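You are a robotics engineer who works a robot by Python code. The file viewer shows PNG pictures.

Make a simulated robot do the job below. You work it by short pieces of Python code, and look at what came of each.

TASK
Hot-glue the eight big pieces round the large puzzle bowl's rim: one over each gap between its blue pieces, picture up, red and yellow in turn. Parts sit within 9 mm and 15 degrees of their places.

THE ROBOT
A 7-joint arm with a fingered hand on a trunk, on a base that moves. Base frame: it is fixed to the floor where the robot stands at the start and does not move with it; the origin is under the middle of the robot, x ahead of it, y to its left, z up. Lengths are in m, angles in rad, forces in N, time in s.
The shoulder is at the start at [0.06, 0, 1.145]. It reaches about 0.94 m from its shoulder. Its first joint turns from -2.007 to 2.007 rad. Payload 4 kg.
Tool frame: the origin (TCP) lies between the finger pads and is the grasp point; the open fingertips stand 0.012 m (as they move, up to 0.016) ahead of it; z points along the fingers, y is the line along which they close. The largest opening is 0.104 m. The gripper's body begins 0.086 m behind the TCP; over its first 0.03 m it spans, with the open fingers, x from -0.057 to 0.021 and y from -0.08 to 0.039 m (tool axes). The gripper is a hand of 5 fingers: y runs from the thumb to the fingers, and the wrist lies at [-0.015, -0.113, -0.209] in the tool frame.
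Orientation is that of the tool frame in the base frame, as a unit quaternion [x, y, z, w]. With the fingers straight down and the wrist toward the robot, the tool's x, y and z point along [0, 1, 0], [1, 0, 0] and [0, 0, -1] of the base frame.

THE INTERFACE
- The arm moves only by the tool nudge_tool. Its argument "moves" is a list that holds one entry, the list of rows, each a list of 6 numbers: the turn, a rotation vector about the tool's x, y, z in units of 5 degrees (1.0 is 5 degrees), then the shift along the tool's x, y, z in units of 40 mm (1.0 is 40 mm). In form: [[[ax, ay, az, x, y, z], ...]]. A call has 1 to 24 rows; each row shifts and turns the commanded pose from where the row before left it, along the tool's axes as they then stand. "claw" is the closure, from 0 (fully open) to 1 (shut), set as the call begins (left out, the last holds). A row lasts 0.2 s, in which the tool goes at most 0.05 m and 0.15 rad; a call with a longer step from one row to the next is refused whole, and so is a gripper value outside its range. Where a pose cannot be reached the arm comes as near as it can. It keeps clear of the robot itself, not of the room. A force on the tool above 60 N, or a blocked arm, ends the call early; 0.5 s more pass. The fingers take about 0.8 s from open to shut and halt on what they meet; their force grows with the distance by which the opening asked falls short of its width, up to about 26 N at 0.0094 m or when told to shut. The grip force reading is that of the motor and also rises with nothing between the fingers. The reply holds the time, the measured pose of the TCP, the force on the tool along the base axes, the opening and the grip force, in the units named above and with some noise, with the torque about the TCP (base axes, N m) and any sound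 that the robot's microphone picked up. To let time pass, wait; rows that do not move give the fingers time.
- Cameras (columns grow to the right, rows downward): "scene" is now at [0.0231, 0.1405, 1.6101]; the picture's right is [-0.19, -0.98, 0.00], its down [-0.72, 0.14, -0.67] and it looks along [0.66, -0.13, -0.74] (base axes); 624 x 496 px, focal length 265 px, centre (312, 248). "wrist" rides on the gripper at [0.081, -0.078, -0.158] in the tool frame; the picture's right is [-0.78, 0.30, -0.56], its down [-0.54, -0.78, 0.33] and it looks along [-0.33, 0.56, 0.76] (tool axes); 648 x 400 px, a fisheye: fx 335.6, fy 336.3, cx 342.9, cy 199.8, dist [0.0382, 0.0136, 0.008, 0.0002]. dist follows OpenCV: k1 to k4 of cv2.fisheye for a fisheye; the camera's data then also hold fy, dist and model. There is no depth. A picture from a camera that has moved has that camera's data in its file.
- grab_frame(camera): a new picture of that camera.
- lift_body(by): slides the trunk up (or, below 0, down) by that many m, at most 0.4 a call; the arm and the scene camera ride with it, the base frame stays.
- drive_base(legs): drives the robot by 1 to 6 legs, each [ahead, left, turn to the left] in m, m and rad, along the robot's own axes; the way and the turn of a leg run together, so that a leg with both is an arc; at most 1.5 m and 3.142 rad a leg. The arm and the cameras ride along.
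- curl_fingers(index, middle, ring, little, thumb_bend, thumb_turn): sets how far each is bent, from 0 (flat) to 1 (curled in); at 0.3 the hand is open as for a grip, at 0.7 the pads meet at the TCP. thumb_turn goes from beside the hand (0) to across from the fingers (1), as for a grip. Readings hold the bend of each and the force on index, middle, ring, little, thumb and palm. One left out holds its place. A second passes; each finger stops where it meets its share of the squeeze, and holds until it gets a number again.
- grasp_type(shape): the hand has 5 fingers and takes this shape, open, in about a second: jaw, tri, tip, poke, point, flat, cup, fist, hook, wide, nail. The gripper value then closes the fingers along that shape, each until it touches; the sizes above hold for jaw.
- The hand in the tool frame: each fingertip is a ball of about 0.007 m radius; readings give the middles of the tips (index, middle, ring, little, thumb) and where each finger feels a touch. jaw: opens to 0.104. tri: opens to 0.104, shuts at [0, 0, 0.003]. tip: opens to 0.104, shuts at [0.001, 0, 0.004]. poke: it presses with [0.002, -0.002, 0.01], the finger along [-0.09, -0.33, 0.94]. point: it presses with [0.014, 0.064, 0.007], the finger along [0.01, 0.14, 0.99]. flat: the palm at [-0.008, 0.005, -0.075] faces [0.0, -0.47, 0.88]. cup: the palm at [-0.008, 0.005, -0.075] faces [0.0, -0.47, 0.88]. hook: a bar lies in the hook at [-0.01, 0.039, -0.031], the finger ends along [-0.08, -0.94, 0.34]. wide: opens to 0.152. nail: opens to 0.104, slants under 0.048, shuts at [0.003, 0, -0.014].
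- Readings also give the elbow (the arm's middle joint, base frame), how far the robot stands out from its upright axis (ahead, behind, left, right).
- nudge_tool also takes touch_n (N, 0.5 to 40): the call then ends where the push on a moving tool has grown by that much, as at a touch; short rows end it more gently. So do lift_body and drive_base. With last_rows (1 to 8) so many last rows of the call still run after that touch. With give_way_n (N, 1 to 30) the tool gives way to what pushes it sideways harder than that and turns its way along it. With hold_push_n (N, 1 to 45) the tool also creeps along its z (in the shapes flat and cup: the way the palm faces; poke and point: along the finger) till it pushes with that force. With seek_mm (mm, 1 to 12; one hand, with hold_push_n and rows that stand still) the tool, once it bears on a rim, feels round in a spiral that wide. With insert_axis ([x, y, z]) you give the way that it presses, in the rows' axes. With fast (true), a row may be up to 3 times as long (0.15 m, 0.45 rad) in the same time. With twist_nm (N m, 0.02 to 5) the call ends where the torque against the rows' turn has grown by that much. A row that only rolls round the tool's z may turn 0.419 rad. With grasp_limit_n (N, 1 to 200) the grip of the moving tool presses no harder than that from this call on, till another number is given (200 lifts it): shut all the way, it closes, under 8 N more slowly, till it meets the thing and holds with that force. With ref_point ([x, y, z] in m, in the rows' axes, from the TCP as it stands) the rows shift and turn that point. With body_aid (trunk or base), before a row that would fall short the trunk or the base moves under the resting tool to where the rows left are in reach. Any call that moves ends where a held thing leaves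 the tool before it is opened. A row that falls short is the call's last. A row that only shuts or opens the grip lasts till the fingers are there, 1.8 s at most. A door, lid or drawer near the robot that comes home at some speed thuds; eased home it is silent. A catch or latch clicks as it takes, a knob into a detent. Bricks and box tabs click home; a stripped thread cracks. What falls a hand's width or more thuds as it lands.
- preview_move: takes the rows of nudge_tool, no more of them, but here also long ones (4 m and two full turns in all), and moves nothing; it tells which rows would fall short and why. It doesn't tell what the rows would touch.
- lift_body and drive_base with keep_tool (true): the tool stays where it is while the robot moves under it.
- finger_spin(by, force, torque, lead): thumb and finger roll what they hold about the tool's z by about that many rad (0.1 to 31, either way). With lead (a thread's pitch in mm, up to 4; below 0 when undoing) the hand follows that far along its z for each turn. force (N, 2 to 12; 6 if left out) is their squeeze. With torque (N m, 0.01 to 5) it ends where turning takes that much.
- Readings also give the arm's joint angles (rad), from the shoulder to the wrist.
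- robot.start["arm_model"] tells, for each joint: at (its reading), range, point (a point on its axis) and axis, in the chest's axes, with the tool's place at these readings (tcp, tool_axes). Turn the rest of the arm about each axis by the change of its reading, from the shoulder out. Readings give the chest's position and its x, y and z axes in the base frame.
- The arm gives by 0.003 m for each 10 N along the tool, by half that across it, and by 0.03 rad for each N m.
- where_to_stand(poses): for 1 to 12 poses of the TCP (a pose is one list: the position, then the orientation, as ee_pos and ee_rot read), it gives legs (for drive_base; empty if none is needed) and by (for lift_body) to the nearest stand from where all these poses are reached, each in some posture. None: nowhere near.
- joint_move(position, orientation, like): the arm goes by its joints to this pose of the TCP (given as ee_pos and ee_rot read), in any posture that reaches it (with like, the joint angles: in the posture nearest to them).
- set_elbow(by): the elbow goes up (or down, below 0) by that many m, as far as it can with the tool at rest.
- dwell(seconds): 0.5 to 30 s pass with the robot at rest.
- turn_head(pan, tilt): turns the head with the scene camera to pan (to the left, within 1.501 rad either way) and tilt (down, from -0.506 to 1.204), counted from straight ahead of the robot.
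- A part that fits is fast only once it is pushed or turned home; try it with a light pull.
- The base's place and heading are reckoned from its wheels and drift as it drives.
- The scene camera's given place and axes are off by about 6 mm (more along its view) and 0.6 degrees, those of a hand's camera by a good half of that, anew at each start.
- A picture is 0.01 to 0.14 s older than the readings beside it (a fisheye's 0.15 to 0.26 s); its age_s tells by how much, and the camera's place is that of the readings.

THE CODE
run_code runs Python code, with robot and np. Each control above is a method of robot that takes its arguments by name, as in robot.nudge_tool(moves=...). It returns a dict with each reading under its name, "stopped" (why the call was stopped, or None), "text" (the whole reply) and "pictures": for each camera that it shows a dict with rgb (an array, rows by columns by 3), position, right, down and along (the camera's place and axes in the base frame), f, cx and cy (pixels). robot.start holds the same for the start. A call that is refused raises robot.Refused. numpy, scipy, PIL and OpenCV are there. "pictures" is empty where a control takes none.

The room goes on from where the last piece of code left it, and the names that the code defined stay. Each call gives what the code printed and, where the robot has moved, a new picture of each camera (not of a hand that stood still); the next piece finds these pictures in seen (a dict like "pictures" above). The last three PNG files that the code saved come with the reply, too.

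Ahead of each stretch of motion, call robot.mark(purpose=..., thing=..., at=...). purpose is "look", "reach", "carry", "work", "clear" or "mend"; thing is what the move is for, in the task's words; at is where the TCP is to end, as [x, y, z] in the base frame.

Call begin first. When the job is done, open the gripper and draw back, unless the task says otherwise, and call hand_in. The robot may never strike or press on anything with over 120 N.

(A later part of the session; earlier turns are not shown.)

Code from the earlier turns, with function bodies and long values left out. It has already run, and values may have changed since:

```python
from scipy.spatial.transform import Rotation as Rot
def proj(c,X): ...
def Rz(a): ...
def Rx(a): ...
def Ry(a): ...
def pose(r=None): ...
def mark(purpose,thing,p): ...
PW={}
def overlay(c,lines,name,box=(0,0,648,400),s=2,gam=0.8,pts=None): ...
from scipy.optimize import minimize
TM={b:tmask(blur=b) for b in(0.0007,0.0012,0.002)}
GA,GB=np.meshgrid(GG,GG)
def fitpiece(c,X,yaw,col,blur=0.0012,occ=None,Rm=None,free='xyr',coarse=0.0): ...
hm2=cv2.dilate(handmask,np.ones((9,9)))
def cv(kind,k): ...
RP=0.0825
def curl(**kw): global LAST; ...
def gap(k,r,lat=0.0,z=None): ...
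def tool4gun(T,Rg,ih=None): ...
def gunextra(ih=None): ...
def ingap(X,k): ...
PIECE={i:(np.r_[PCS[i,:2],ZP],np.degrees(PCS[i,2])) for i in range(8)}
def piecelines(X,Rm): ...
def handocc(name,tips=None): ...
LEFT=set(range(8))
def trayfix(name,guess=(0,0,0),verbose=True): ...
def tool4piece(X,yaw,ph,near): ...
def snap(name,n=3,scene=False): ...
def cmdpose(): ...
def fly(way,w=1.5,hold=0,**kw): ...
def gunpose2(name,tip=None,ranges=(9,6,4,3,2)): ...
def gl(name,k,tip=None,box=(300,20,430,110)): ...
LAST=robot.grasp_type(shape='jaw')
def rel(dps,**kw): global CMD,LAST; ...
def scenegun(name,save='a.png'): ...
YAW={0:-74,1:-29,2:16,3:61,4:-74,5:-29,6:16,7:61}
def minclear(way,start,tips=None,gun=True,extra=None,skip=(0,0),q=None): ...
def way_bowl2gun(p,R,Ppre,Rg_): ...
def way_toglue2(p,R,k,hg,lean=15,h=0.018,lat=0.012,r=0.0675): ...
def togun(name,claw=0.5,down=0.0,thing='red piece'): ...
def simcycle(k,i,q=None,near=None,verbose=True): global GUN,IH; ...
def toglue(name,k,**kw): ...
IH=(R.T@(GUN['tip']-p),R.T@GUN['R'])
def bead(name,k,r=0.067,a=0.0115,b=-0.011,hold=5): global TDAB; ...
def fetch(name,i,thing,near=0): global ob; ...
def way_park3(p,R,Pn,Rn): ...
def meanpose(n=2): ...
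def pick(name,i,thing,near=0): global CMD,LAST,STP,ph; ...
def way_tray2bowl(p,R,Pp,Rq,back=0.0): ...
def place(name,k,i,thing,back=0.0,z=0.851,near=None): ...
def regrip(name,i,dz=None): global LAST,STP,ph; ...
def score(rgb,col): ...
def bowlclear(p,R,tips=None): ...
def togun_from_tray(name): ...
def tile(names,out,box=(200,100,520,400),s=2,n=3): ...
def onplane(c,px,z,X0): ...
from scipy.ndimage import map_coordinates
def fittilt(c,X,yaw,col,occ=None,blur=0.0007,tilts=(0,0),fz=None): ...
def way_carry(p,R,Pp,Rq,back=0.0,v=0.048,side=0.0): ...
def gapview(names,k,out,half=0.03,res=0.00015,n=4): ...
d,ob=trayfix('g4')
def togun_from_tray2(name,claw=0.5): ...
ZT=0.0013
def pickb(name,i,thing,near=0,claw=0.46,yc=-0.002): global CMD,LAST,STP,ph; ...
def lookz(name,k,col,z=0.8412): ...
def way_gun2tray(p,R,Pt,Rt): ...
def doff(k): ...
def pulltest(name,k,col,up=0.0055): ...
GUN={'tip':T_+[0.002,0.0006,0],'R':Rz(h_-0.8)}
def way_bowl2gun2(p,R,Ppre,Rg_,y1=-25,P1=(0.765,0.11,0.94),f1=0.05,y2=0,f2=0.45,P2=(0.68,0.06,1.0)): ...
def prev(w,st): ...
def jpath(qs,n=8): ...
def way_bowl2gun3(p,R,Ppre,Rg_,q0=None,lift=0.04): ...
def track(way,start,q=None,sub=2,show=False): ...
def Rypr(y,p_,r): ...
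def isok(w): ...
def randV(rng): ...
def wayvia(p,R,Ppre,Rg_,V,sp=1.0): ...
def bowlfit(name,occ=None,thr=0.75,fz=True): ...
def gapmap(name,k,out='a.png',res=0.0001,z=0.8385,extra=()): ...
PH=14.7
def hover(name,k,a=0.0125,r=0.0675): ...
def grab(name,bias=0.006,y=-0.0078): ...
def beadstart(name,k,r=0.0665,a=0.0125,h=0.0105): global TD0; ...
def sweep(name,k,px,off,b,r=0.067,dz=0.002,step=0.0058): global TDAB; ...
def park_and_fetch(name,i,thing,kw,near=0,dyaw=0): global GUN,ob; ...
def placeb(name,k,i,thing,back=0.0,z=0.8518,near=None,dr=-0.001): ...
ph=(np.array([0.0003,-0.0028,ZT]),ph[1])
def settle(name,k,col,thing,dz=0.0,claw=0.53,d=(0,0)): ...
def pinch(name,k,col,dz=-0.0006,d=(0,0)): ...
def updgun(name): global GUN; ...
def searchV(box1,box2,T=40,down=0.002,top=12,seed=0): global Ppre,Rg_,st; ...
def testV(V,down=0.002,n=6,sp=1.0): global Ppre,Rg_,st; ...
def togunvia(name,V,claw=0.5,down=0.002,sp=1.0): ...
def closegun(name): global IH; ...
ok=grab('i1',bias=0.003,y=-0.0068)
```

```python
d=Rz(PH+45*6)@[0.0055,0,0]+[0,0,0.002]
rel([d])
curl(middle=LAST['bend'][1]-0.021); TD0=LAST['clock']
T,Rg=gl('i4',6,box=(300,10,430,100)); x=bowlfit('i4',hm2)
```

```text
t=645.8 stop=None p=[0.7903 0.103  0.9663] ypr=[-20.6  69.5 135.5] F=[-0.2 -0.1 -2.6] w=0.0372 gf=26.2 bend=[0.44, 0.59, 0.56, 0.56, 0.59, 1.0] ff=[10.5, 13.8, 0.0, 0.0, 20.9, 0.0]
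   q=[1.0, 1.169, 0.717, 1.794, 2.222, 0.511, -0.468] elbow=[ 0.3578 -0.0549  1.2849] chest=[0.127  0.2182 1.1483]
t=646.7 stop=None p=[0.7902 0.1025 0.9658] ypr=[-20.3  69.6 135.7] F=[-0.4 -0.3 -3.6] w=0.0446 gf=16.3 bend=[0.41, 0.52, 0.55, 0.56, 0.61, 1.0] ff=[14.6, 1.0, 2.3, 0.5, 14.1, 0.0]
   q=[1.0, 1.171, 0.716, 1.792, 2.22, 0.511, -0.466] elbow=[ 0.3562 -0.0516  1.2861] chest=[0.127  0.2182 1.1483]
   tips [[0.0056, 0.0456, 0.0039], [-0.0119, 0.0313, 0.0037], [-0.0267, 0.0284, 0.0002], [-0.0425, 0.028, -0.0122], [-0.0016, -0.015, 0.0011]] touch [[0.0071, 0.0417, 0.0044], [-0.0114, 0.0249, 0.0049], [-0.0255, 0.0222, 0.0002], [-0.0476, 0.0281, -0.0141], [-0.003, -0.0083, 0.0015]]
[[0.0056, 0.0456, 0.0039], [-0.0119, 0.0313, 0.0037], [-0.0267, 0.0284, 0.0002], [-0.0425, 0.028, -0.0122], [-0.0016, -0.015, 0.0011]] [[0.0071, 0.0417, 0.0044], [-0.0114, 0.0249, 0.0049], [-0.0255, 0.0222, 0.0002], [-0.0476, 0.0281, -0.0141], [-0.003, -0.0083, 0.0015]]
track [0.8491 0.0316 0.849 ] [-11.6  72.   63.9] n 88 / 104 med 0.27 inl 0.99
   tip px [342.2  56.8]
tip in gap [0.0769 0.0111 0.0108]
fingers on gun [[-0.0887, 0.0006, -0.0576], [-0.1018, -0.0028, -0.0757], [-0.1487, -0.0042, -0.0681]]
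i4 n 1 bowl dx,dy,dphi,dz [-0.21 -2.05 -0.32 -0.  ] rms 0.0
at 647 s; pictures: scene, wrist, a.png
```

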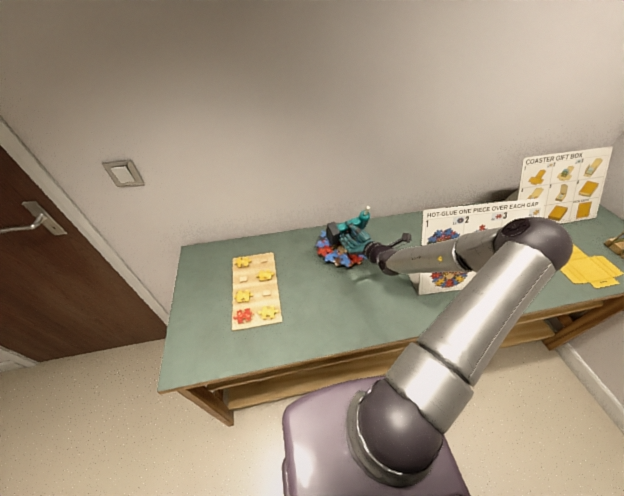

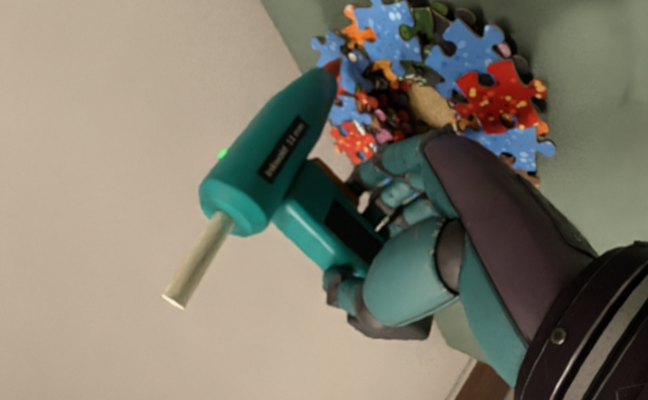

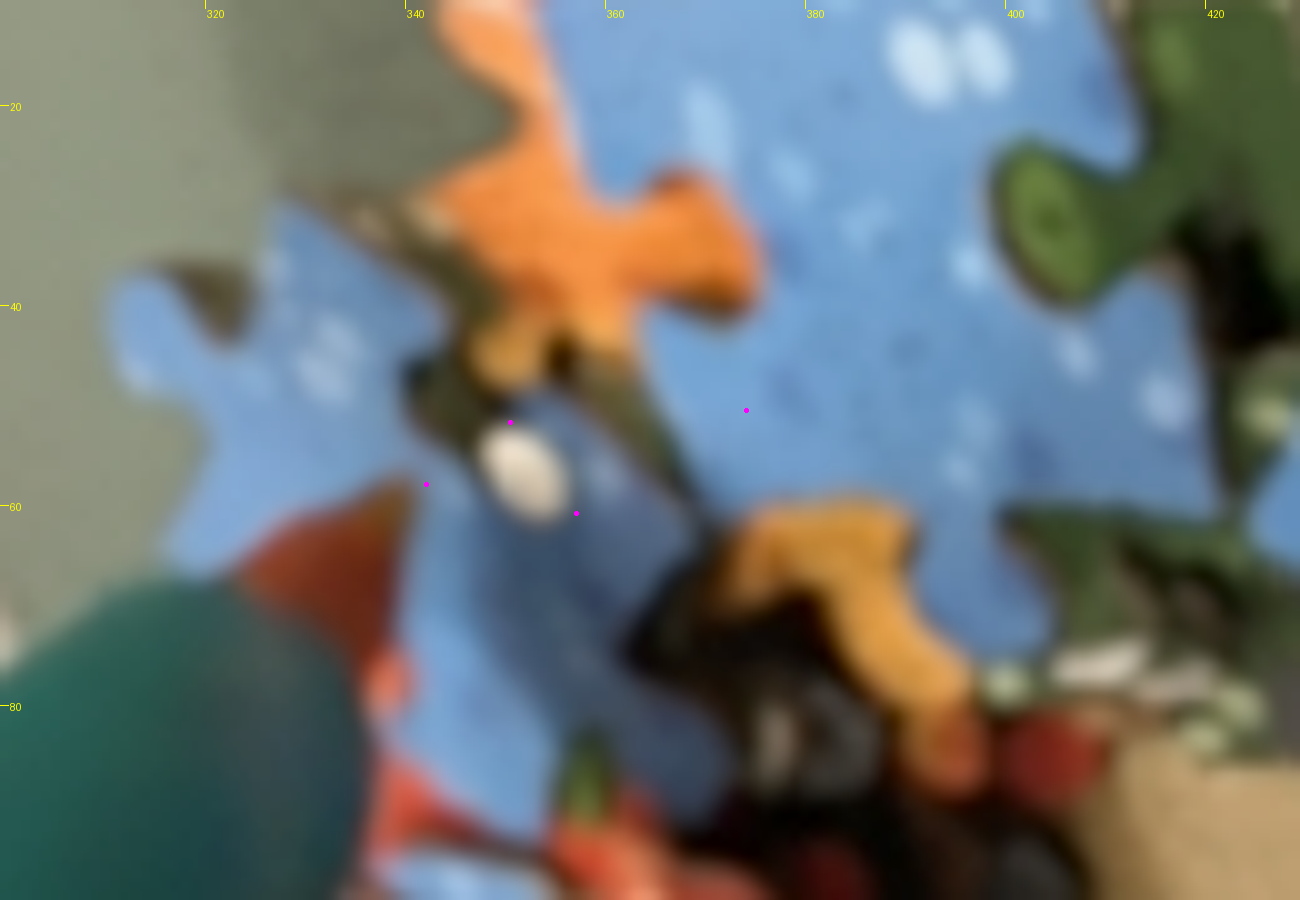

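```python
snap('i4b',2); T,Rg=gunpose2('i4b'); g=ingap(T+doff(6),6)-Rz(PH+45*6).T@[-0.0002,-0.002,0]; print(g)
pts=[np.r_[g[:2],0],[0.0685,0.009,-0.001],[0.0672,0.003,-0.002],[0.0672,-0.003,-0.002],[0.068,-0.008,-0.002],[0.0688,-0.0125,-0.001]]
dps=np.diff(np.array(pts),axis=0)@Rz(PH+45*6).T
mark('work','glue',pose()[0]+dps.sum(0))
rel(list(dps)); TDAB=LAST['clock']-0.3
T,Rg=gl('i5',6,box=(300,20,430,110))
```

```text
track [0.8494 0.0316 0.849 ] [-11.5  72.   64. ] n 89 / 104 med 0.28 inl 0.97
   tip px [342.   56.8]
[0.0766 0.017  0.0107]
t=648.3 stop=None p=[0.7575 0.1041 0.9667] ypr=[-20.4  69.5 135.7] F=[-0.6 -0.8 -2.8] w=0.0443 gf=16.1 bend=[0.41, 0.52, 0.55, 0.56, 0.61, 1.0] ff=[14.5, 1.1, 2.3, 0.5, 14.0, 0.0]
   q=[1.042, 1.138, 0.691, 1.888, 2.225, 0.569, -0.494] elbow=[ 0.3452 -0.0575  1.2946] chest=[0.127  0.2182 1.1483]
[[0.0056, 0.0456, 0.0039], [-0.0119, 0.0313, 0.0037], [-0.0268, 0.0266, -0.0003], [-0.0411, 0.0275, -0.0115], [-0.0016, -0.015, 0.0011]] [[0.0075, 0.0417, 0.0044], [-0.0113, 0.0251, 0.0042], [-0.0264, 0.0219, -0.001], [-0.0476, 0.0274, -0.0134], [-0.0028, -0.0084, 0.0012]]
track [0.8168 0.0339 0.8468] [-9.7 73.1 65.8] n 90 / 104 med 0.26 inl 0.97
   tip px [344.6  57.8]
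tip in gap [ 0.0665 -0.0195  0.0086]
fingers on gun [[-0.0891, 0.0003, -0.0577], [-0.1018, -0.0033, -0.076], [-0.1488, -0.0052, -0.0692]]
at 648 s; pictures: scene, wrist, a.png
```

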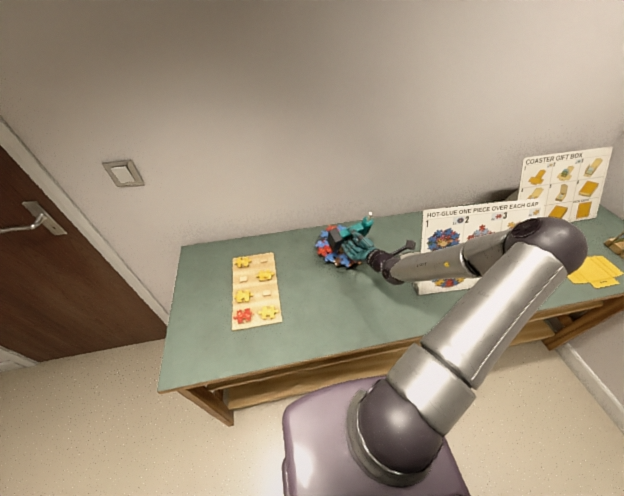

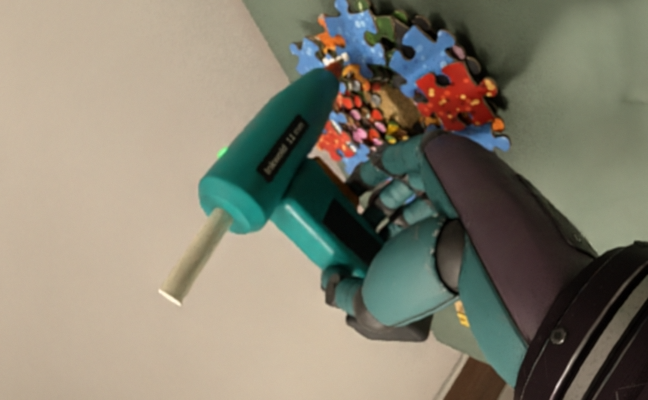

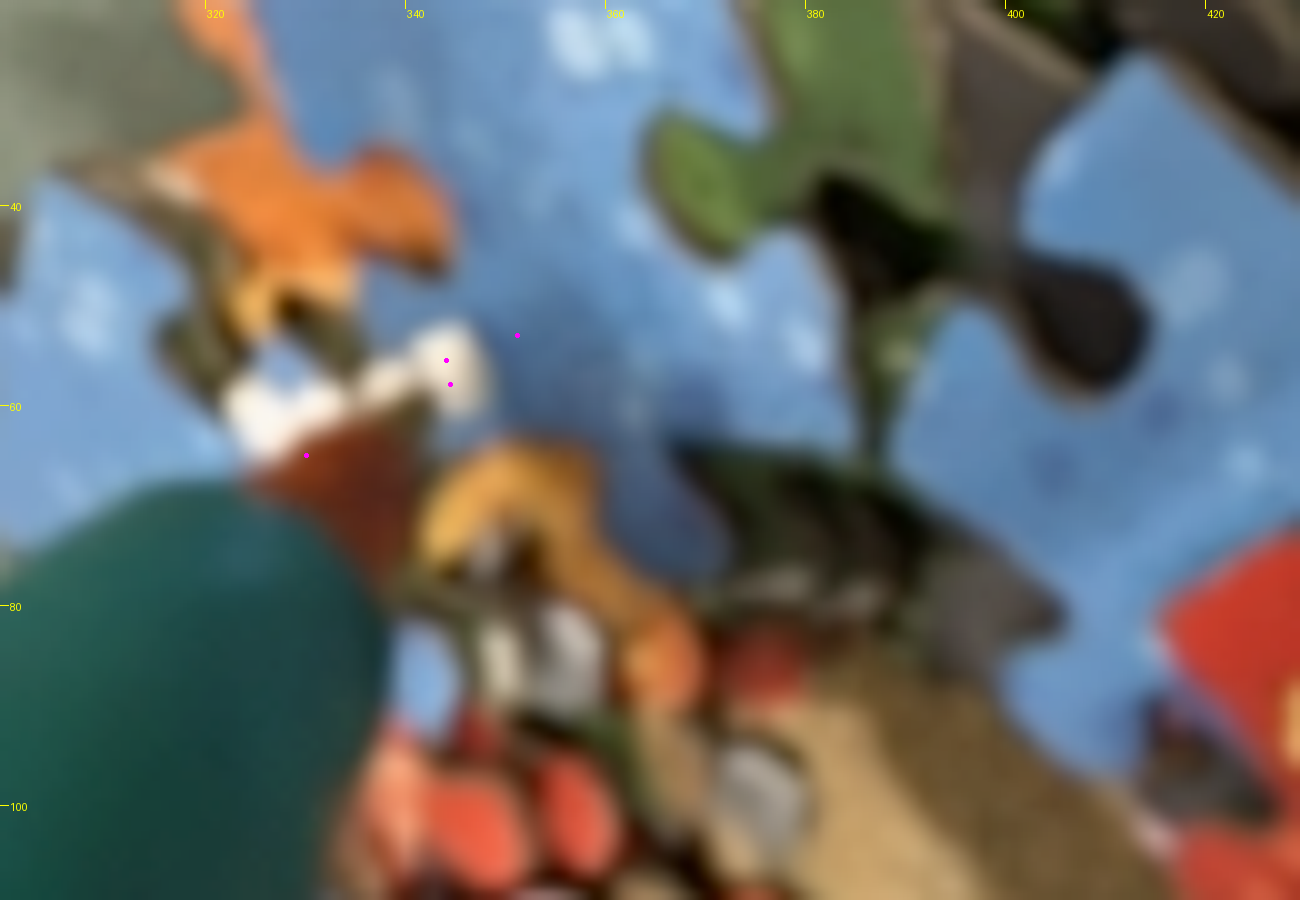

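```python
curl(index=0.395,middle=0.575)
T,Rg=gl('i6',6,box=(300,20,430,110))
```

```text
t=649.2 stop=None p=[0.7576 0.1039 0.9665] ypr=[-20.7  69.6 135.5] F=[-0.5 -0.4 -3.5] w=0.0511 gf=14.7 bend=[0.35, 0.51, 0.54, 0.56, 0.62, 1.0] ff=[6.3, 7.3, 2.7, 0.9, 13.1, 0.0]
   q=[1.042, 1.138, 0.691, 1.888, 2.225, 0.569, -0.494] elbow=[ 0.3452 -0.0575  1.2946] chest=[0.1269 0.2182 1.1483]
   tips [[0.0069, 0.0537, 0.0032], [-0.0111, 0.0315, 0.0048], [-0.0269, 0.028, 0.0001], [-0.0421, 0.0284, -0.0119], [-0.0002, -0.0117, 0.0003]] touch [[0.0082, 0.0488, -0.0021], [-0.01, 0.0263, 0.0049], [-0.027, 0.023, 0.0], [-0.0476, 0.0272, -0.0122], [-0.0011, -0.0071, 0.0012]]
[[0.0069, 0.0537, 0.0032], [-0.0111, 0.0315, 0.0048], [-0.0269, 0.028, 0.0001], [-0.0421, 0.0284, -0.0119], [-0.0002, -0.0117, 0.0003]] [[0.0082, 0.0488, -0.0021], [-0.01, 0.0263, 0.0049], [-0.027, 0.023, 0.0], [-0.0476, 0.0272, -0.0122], [-0.0011, -0.0071, 0.0012]]
track [0.8174 0.0395 0.8394] [ 4.2 73.8 80.3] n 89 / 104 med 0.25 inl 0.96
   tip px [352.8  60.2]
tip in gap [ 0.0613 -0.0176  0.0011]
fingers on gun [[-0.0842, -0.0005, -0.0554], [-0.1035, -0.0028, -0.0765], [-0.1479, -0.0059, -0.0715]]
at 649 s; pictures: scene, wrist, a.png
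```

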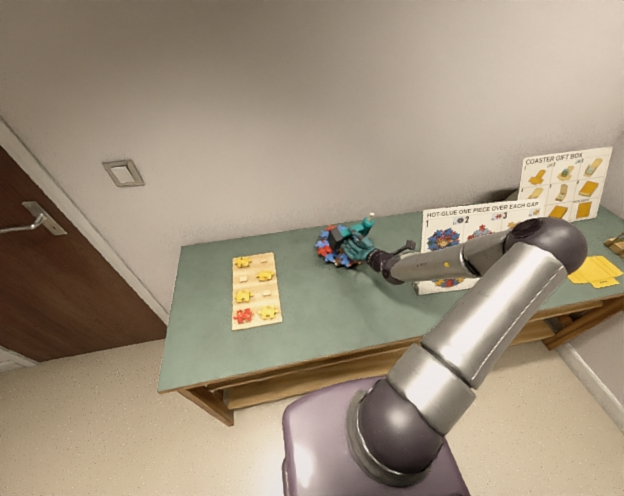

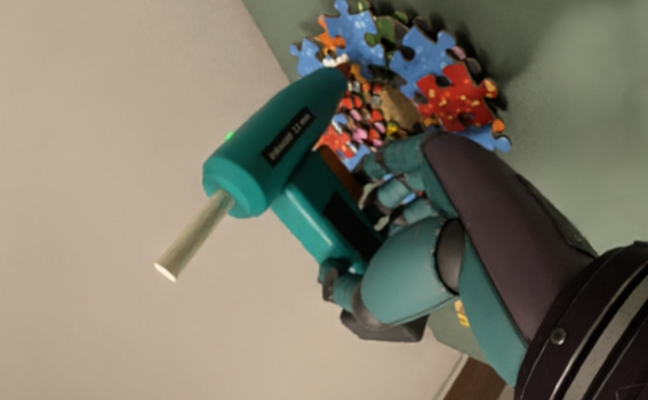

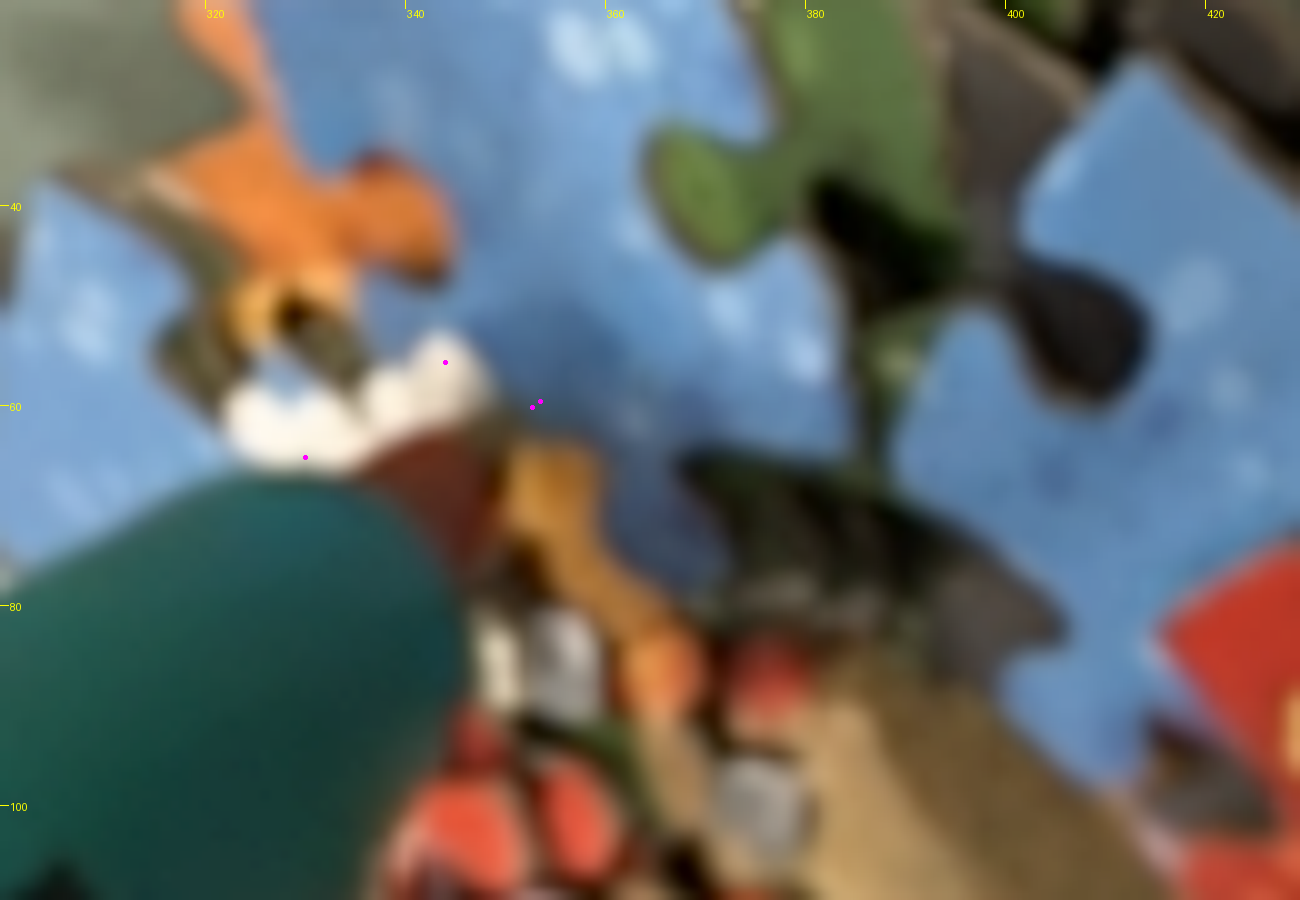

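```python
def park_and_fetch(name,i,thing,kw,near=0,first=None):
    global GUN,ob
    Rpk=Rz(1.5)@Ry(0.8); Th=np.array([0.503,0.149,0.8695+0.001])-Rpk@[-0.1245,0,-0.07]
    Pn,Rn=tool4gun(Th,Rpk); p,R=st=cmdpose()
    w=[(p+[0,0,0.001],R,1,1,1.3)]+way_park3(p,R,Pn,Rn) if first is None else [(p+[0,0,first],R,0.008)]+way_park3(p+[0,0,first],R,Pn,Rn)
    minclear(w,st,None,False,gunextra(),(3,2))
    mark('carry','glue gun',Pn)
    fly(w,**kw)
    snap(name+'a',1)
    T,Rg=gunpose2(name+'a'); e=Rot.from_matrix(Rg).as_euler('ZYX',degrees=True)
    zb=(T+np.array([[s,y,-0.1395] for s in(-0.153,-0.067) for y in(-0.024,0.024)])@Rg.T)[:,2]; print('base corners z',zb)
    if LAST['stopped'] or abs(e[1])>7 or abs(e[2])>7 or zb.min()>0.8045: print('NOT RELEASED'); return False
    GUN={'tip':np.r_[T[:2],0.9395],'R':Rz(e[0])}
    return fetch(name,i,thing,near)
ok=park_and_fetch('i7',6,'red piece',dict(grasp_limit_n=15),first=0.005); print(ok)
```

```text
rows 11 {'table': (20, 8), 'bowl': (40, 3)} ik 0.0 dq [0.3 0.3 0.4 0.3 1.2 0.7 1. ] q [ 1.29  1.37  0.34  1.79  0.93  1.22 -1.61]
t=651.9 stop=None p=[0.4922 0.14   0.8701] ypr=[ 2.8 -7.7 79.1] F=[ 0.3 -0.6 -1.5] w=0.0511 gf=14.3 bend=[0.35, 0.51, 0.55, 0.56, 0.62, 1.0] ff=[6.0, 5.9, 2.2, 0.7, 13.2, 0.1]
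   q=[1.302, 1.395, 0.347, 1.768, 0.909, 1.222, -1.597] elbow=[ 0.2755 -0.1147  1.2121] chest=[0.1252 0.2173 1.1491]
   err mm [ 0.9 -2.8 -1.1] deg [0.37 0.08 0.25]
   rows 11 fast took 2.7
track [0.6239 0.1498 0.9428] [ 2.5 -1.2  0.5] n 93 / 104 med 0.26 inl 0.95
   tip px [347.9  59. ]
base corners z [0.8    0.8004 0.8018 0.8021]
t=656.1 stop=None p=[0.5934 0.5035 0.8481] ypr=[5.4 0.  0. ] F=[-0.1 -0.7  0.1] w=0.0981 gf=0.1 bend=[0.31, 0.3, 0.3, 0.33, 0.19, 0.97] ff=[0.0, 0.1, 0.0, 0.0, 0.1, 0.0]
   q=[-0.08, 1.065, 0.787, 1.916, 1.077, -0.906, -1.007] elbow=[0.4872 0.241  1.3203] chest=[0.1255 0.221  1.1487]
   err mm [-0.4  3.7 -1.9] deg [ 0.   -0.   -0.04]
   rows 15 fast took 4.2
t=657.0 stop=None p=[0.5935 0.5033 0.8481] ypr=[5.4 0.  0. ] F=[ 0.4 -0.1  0.9] w=0.0961 gf=0.0 bend=[0.31, 0.3, 0.94, 0.93, 0.34, 0.98] ff=[0.1, 0.1, 0.0, 0.0, 0.1, 0.0]
   q=[-0.08, 1.065, 0.787, 1.918, 1.077, -0.906, -1.007] elbow=[0.4872 0.241  1.3203] chest=[0.1255 0.2211 1.1487]
{0: ([2.6, -1.3], np.float64(0.2), np.float64(0.87)), 4: ([0.8, -1.1], np.float64(0.0), np.float64(0.91)), 6: ([0.8, -1.5], np.float64(0.3), np.float64(0.9))} offset [ 0.2459 -0.9283  0.9874] rms 0.27
age 9.0
True
at 657 s; pictures: scene, wrist
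```

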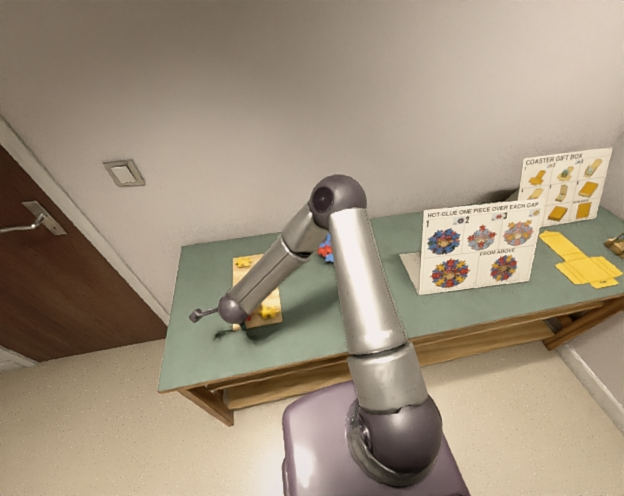

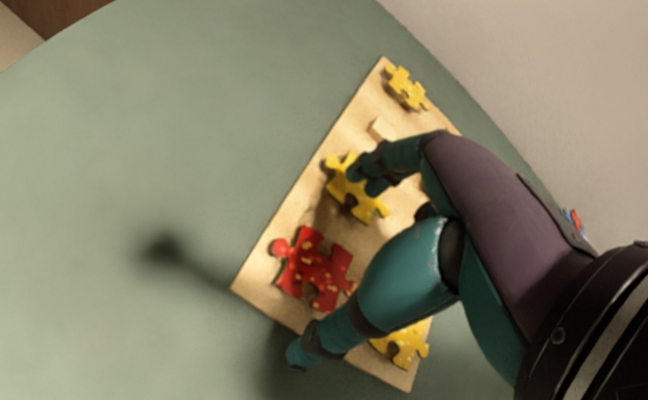

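```python
ok=pickb('i8',6,'red piece'); print(ok)
tile(['i8'],'a.png',s=3)
Pp,Rq=tool4piece(gap(6,RP-0.001),PH+270,ph,YAW[6]); Pp[2]=0.8518
w=way_tray2bowl(*STP,Pp,Rq,0.0); minclear(w,STP,skip=(2,0)); st=STP; print(isok(w))
```

```text
t=658.4 stop=None p=[0.5909 0.498  0.819 ] ypr=[ 5.9 -0.1 -0.1] F=[-0.3  0.  -0.7] w=0.0543 gf=0.1 bend=[0.5, 0.48, 0.95, 0.96, 0.5, 1.0] ff=[0.0, 0.0, 0.0, 0.0, 0.1, 0.1]
   q=[-0.091, 1.129, 0.747, 1.908, 0.991, -0.906, -0.953] elbow=[0.5026 0.2469 1.2993] chest=[0.1256 0.221  1.1487]
   err mm [-1.7 -0.8 -1.3] deg [-0.06 -0.09  0.19]
   err avg [-0.3 -0.9 -0.5] [[0.0082, 0.0328, 0.004], [-0.0091, 0.0352, 0.0039], [-0.0244, -0.0071, -0.0564], [-0.0363, -0.0086, -0.0617], [0.0003, -0.034, 0.0029]] None
t=659.8 stop=None p=[0.5906 0.4982 0.8189] ypr=[ 5.9 -0.1 -0.1] F=[0.  1.5 0.6] w=0.0396 gf=6.9 bend=[0.55, 0.55, 0.99, 1.0, 0.54, 1.0] ff=[2.8, 3.0, 0.0, 0.0, 7.4, 0.0]
   q=[-0.091, 1.129, 0.747, 1.908, 0.99, -0.906, -0.953] elbow=[0.5    0.2455 1.2976] chest=[0.1256 0.221  1.1487]
[[0.0086, 0.0259, 0.0038], [-0.0095, 0.0266, 0.0036], [-0.0246, -0.0066, -0.0611], [-0.0358, -0.0081, -0.0673], [0.0002, -0.0282, 0.0026]] [[0.0081, 0.0215, 0.0009], [-0.0078, 0.0224, 0.0011], None, None, [0.0005, -0.0242, 0.0029]]
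in hand [ 0.0007 -0.0014  0.0013] -1.4 0.87 0.54
z 0.8197142695102038 age 11.799999999999955
True
   rows 13 {'table': (40, 12), 'tray': (28, 2), 'card': (44, 10), 'bowl': (-5, 12)} ik 0.0002 dq [0.8 0.5 1.8 1.  0.6 1.6 0.9] q [ 0.33  1.18 -0.13  1.07  1.01  0.55 -1.38]
True
at 660 s; pictures: scene, wrist, a.png
```

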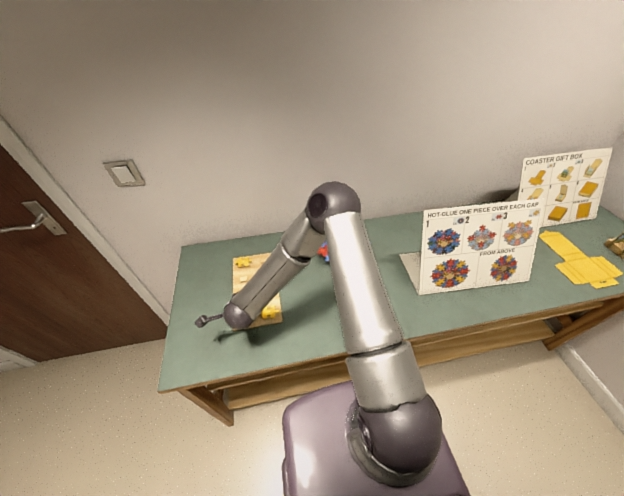

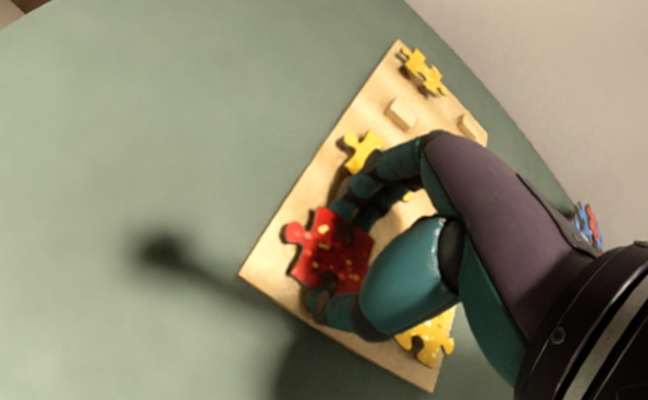

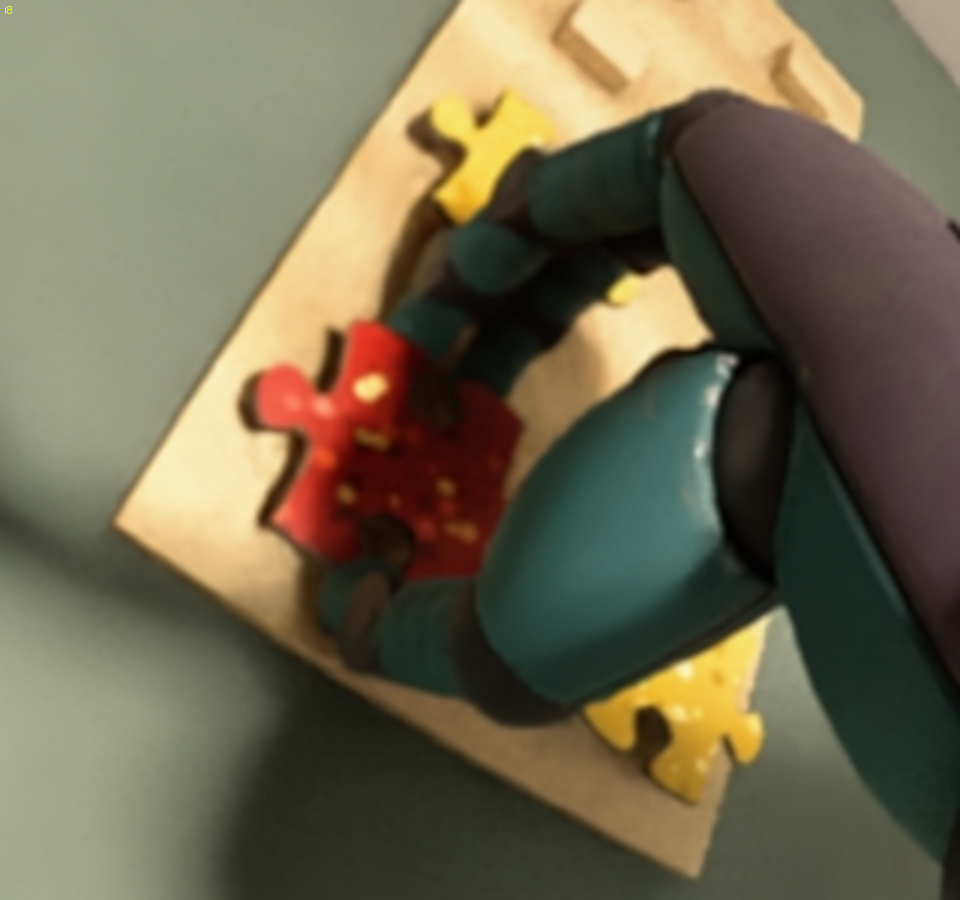

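```python
ph=(np.array([0.0005,-0.0018,ZT]),ph[1])
r=placeb('i9',6,6,'red piece',dr=0.0)
```

```text
rows 13 {'table': (40, 12), 'tray': (28, 2), 'card': (43, 11), 'bowl': (-5, 12)} ik 0.0002 dq [0.8 0.5 1.8 1.  0.6 1.6 0.9] q [ 0.33  1.18 -0.14  1.06  1.01  0.55 -1.38]
t=661.0 stop=stopped in row 4: the held thing left the tool; the commanded pose is now the measured one p=[0.6001 0.4826 0.8425] ypr=[ 6.2 -0.  -0.2] F=[-0.4  0.5  0.4] w=0.0117 gf=0.1 bend=[0.64, 0.66, 0.95, 0.96, 0.66, 1.0] ff=[0.0, 0.1, 0.0, 0.0, 0.0, 0.0]
   q=[-0.044, 1.051, 0.756, 1.939, 1.035, -0.86, -1.0] elbow=[0.4863 0.2334 1.3216] chest=[0.1253 0.2219 1.1478]
   err mm [-241.5  459.3   -9.3] rows 13 took 1.2
[[0.0082, 0.0142, 0.004], [-0.0094, 0.012, 0.0038], [-0.0251, -0.0071, -0.0555], [-0.0351, -0.0073, -0.0609], [0.0, -0.0134, 0.003]] None
at 661 s; pictures: scene, wrist
```

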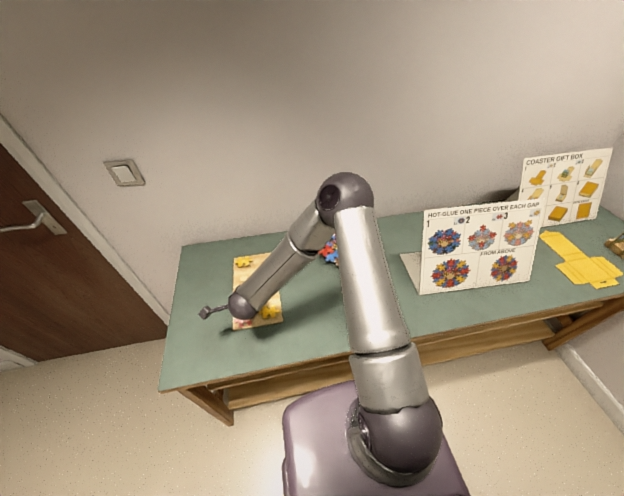

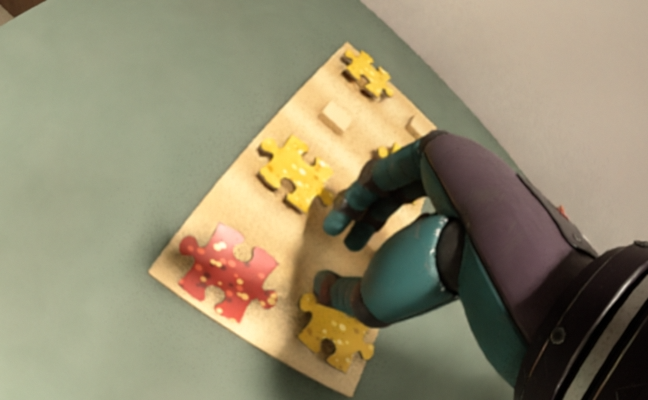

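```python
LEFT.add(6); snap('i10',4); print(PW['i10'][0],pose()[0])
c=cv('W','i10'); occ=handocc('i10')
LEFT.discard(6); d,ob=trayfix('i10'); LEFT.add(6)
r=max((fitpiece(c,PIECE[6][0]+[a,b,0.003],PIECE[6][1]+y,'r',occ=occ,coarse=0.004,blur=0.0007) for y in(-8,0,8) for a in(-0.008,0,0.008) for b in(-0.008,0,0.008)),key=lambda r:r[2] if r else -1); print(r, r[0]-PIECE[6][0]); RF=r
print(fittilt(c,r[0],r[1],'r'))
overlay(c,[piecelines(r[0],Rz(r[1]))]+[piecelines(PIECE[i][0]+[0,0,0.003],Rz(PIECE[i][1])) for i in LEFT],'a.png',box=(120,100,440,400),s=4)
```

```text
[0.5999 0.4826 0.8419] [0.6001 0.4826 0.8425]
{0: ([3.5, -1.8], np.float64(0.1), np.float64(0.86))} offset [ 3.5571 -1.793  -0.0491] rms 0.02
(array([0.5759, 0.5008, 0.8189]), np.float64(91.22911786883004), np.float64(0.7180296874412945), np.float64(0.8723643972316112)) [-0.0149  0.0012  0.003 ]
(array([0.5779, 0.4993, 0.8134]), np.float64(88.74790397157209), np.float64(16.290518346410444), np.float64(-20.56638632607418), np.float64(0.700450649190824))
at 661 s; pictures: a.png
```

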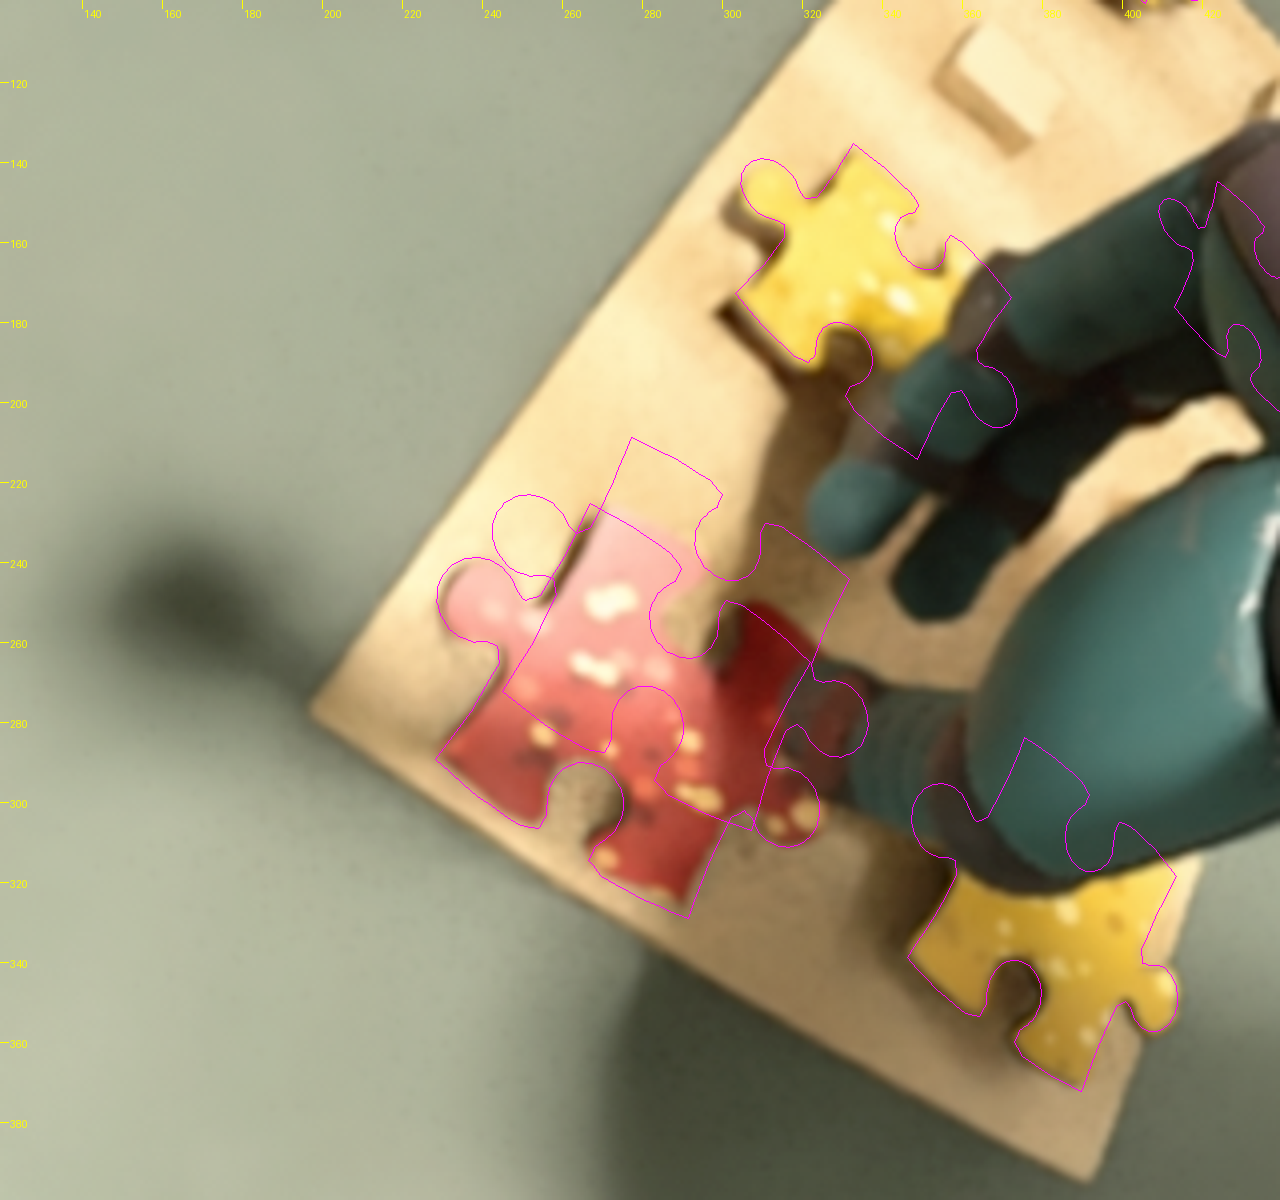

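```python
import inspect, time
c=snap('j0',6,scene=True)
print(pose()[0], LAST['fingertips'])
from PIL import Image
I=Image.fromarray(np.clip(c['rgb'],0,255).astype(np.uint8)).resize((1296,800),Image.LANCZOS); I.save('/tmp/a.png')
s=cv('scene','j0')
Image.fromarray(np.clip(s['rgb'],0,255).astype(np.uint8)).resize((1248,992),Image.LANCZOS).save('/tmp/b.png')
```

```text
[0.6001 0.4826 0.8425] [[0.0082, 0.0142, 0.004], [-0.0094, 0.012, 0.0038], [-0.0251, -0.0071, -0.0555], [-0.0351, -0.0073, -0.0609], [0.0, -0.0134, 0.003]]
at 661 s; pictures: a.png, b.png
```

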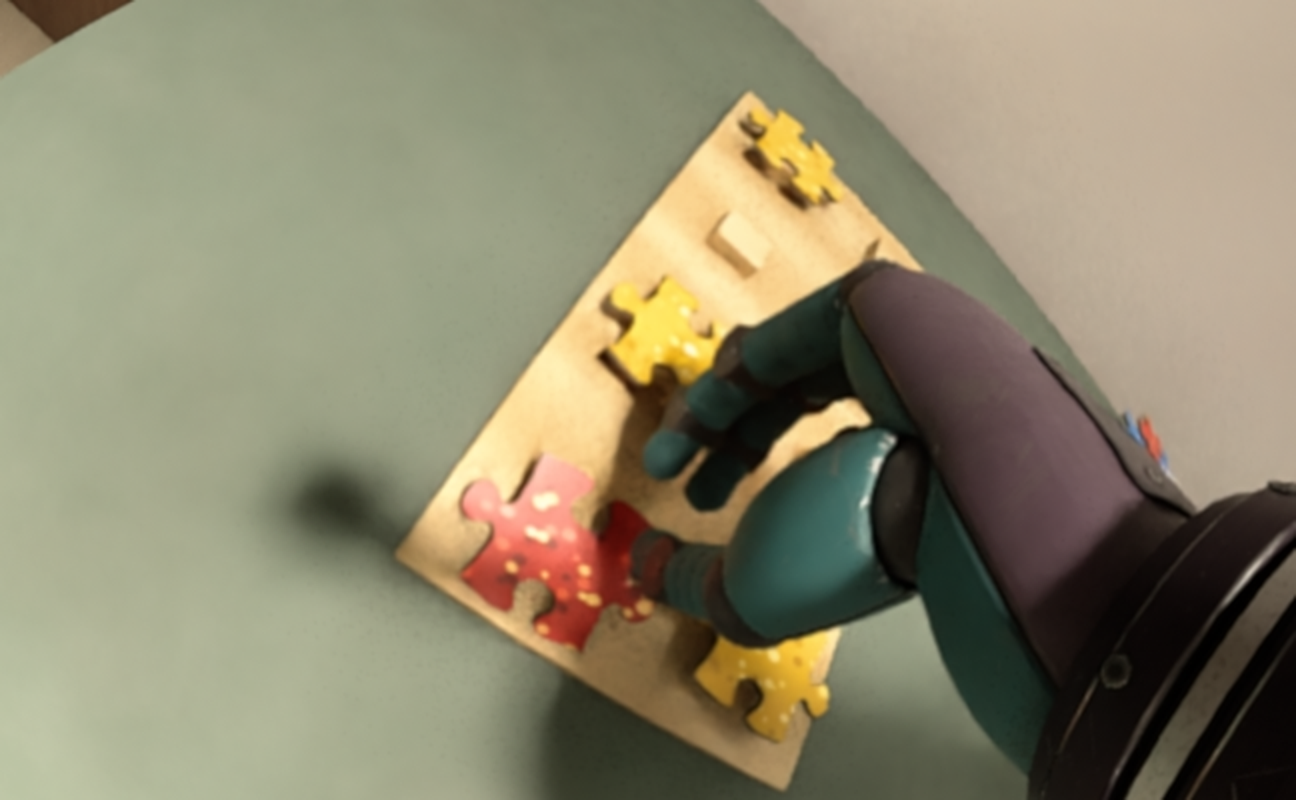

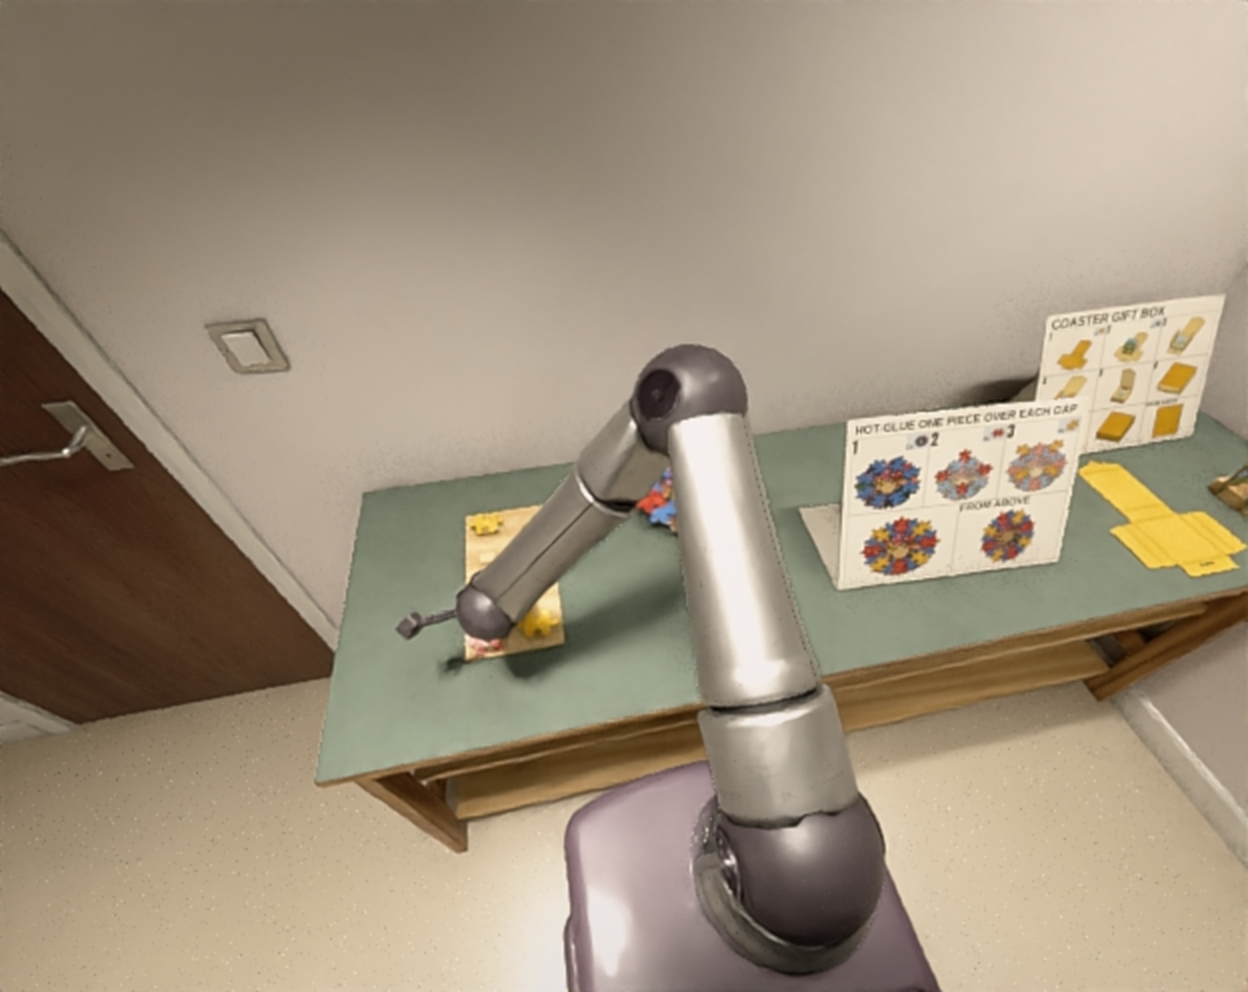

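```python
c=cv('W','j0'); rgb=c['rgb'].astype(float)
def sc2(rgb):
    R_,G_,B_=[rgb[...,i].astype(float) for i in range(3)]
    return -(G_-B_)/(R_+30)
def fittilt2(c,X,yaw,sc,occ=None,blur=0.0007,tilts=(0,0),fz=None,clip=(12,70)):
    m,band=TM[blur]; P3=np.c_[GA[band],GB[band],0*GA[band]][::2]; t=m[band][::2]
    def px_(x): return proj(c,X+x[:3]*0.001*[1,1,fz is None]+P3@(Rz(yaw+x[3]*2)@Ry(x[4]*2)@Rx(x[5]*2)).T)
    x0=np.r_[0,0,0,0,np.array(tilts)/2]
    px=px_(x0); ok=np.ones(len(px),bool) if occ is None else occ[np.clip(px[:,1].astype(int),0,399),np.clip(px[:,0].astype(int),0,647)]==0
    lo,hi=np.percentile(map_coordinates(sc,[px[ok,1],px[ok,0]],order=1),clip); sc=np.clip(sc,lo,hi)
    def f(x):
        px=px_(x)[ok]; s=map_coordinates(sc,[px[:,1],px[:,0]],order=1,mode='nearest'); return -np.corrcoef(s,t[ok])[0,1]
    s=minimize(f,x0,method='Nelder-Mead',options=dict(initial_simplex=x0+np.vstack([np.zeros(6),np.eye(6)*1.5]),xatol=0.03,fatol=1e-6,maxiter=3000)); x=s.x
    return X+x[:3]*0.001*[1,1,fz is None],yaw+x[3]*2,x[4]*2,x[5]*2,-s.fun
S=sc2(c['rgb']); occ=handocc('j0')
for tl in [(0,0),(0,15),(0,-15),(0,25),(0,-25)]:
    r=fittilt2(c,np.array([0.576,0.501,0.8134]),90,S,occ,tilts=tl,clip=(20,70)); print(tl,r)
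V=np.clip((S+0.35)/0.4,0,1)*255
Image.fromarray(V.astype(np.uint8)).crop((200,200,360,350)).resize((960,900),Image.BICUBIC).save('/tmp/b.png')
r=fittilt2(c,np.array([0.576,0.501,0.8134]),90,S,occ,tilts=(0,-15),clip=(20,70))
overlay(c,[piecelines(r[0],Rz(r[1])@Ry(r[2])@Rx(r[3]))],'/tmp/a.png',box=(200,200,360,350),s=6)
```

```text
(0, 0) (array([0.5781, 0.4986, 0.8149]), np.float64(91.84382839578807), np.float64(1.3891923041394194), np.float64(-20.814908484942883), np.float64(0.8485686422348105))
(0, 15) (array([0.5782, 0.4986, 0.8147]), np.float64(92.03633677342549), np.float64(0.9405991918266188), np.float64(-19.873216175443424), np.float64(0.8430401399122917))
(0, -15) (array([0.5779, 0.4987, 0.8153]), np.float64(91.61799326915173), np.float64(2.3411435778060796), np.float64(-22.78097509445973), np.float64(0.8536369466873416))
(0, 25) (array([0.5784, 0.4985, 0.8142]), np.float64(92.18779570703414), np.float64(0.8146507432418902), np.float64(-19.663352188274608), np.float64(0.8393915208114224))
(0, -25) (array([0.5778, 0.4988, 0.8156]), np.float64(91.72042972554115), np.float64(2.164256047909462), np.float64(-23.26607869323286), np.float64(0.8543019684899054))
at 661 s; pictures: b.png, a.png
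```

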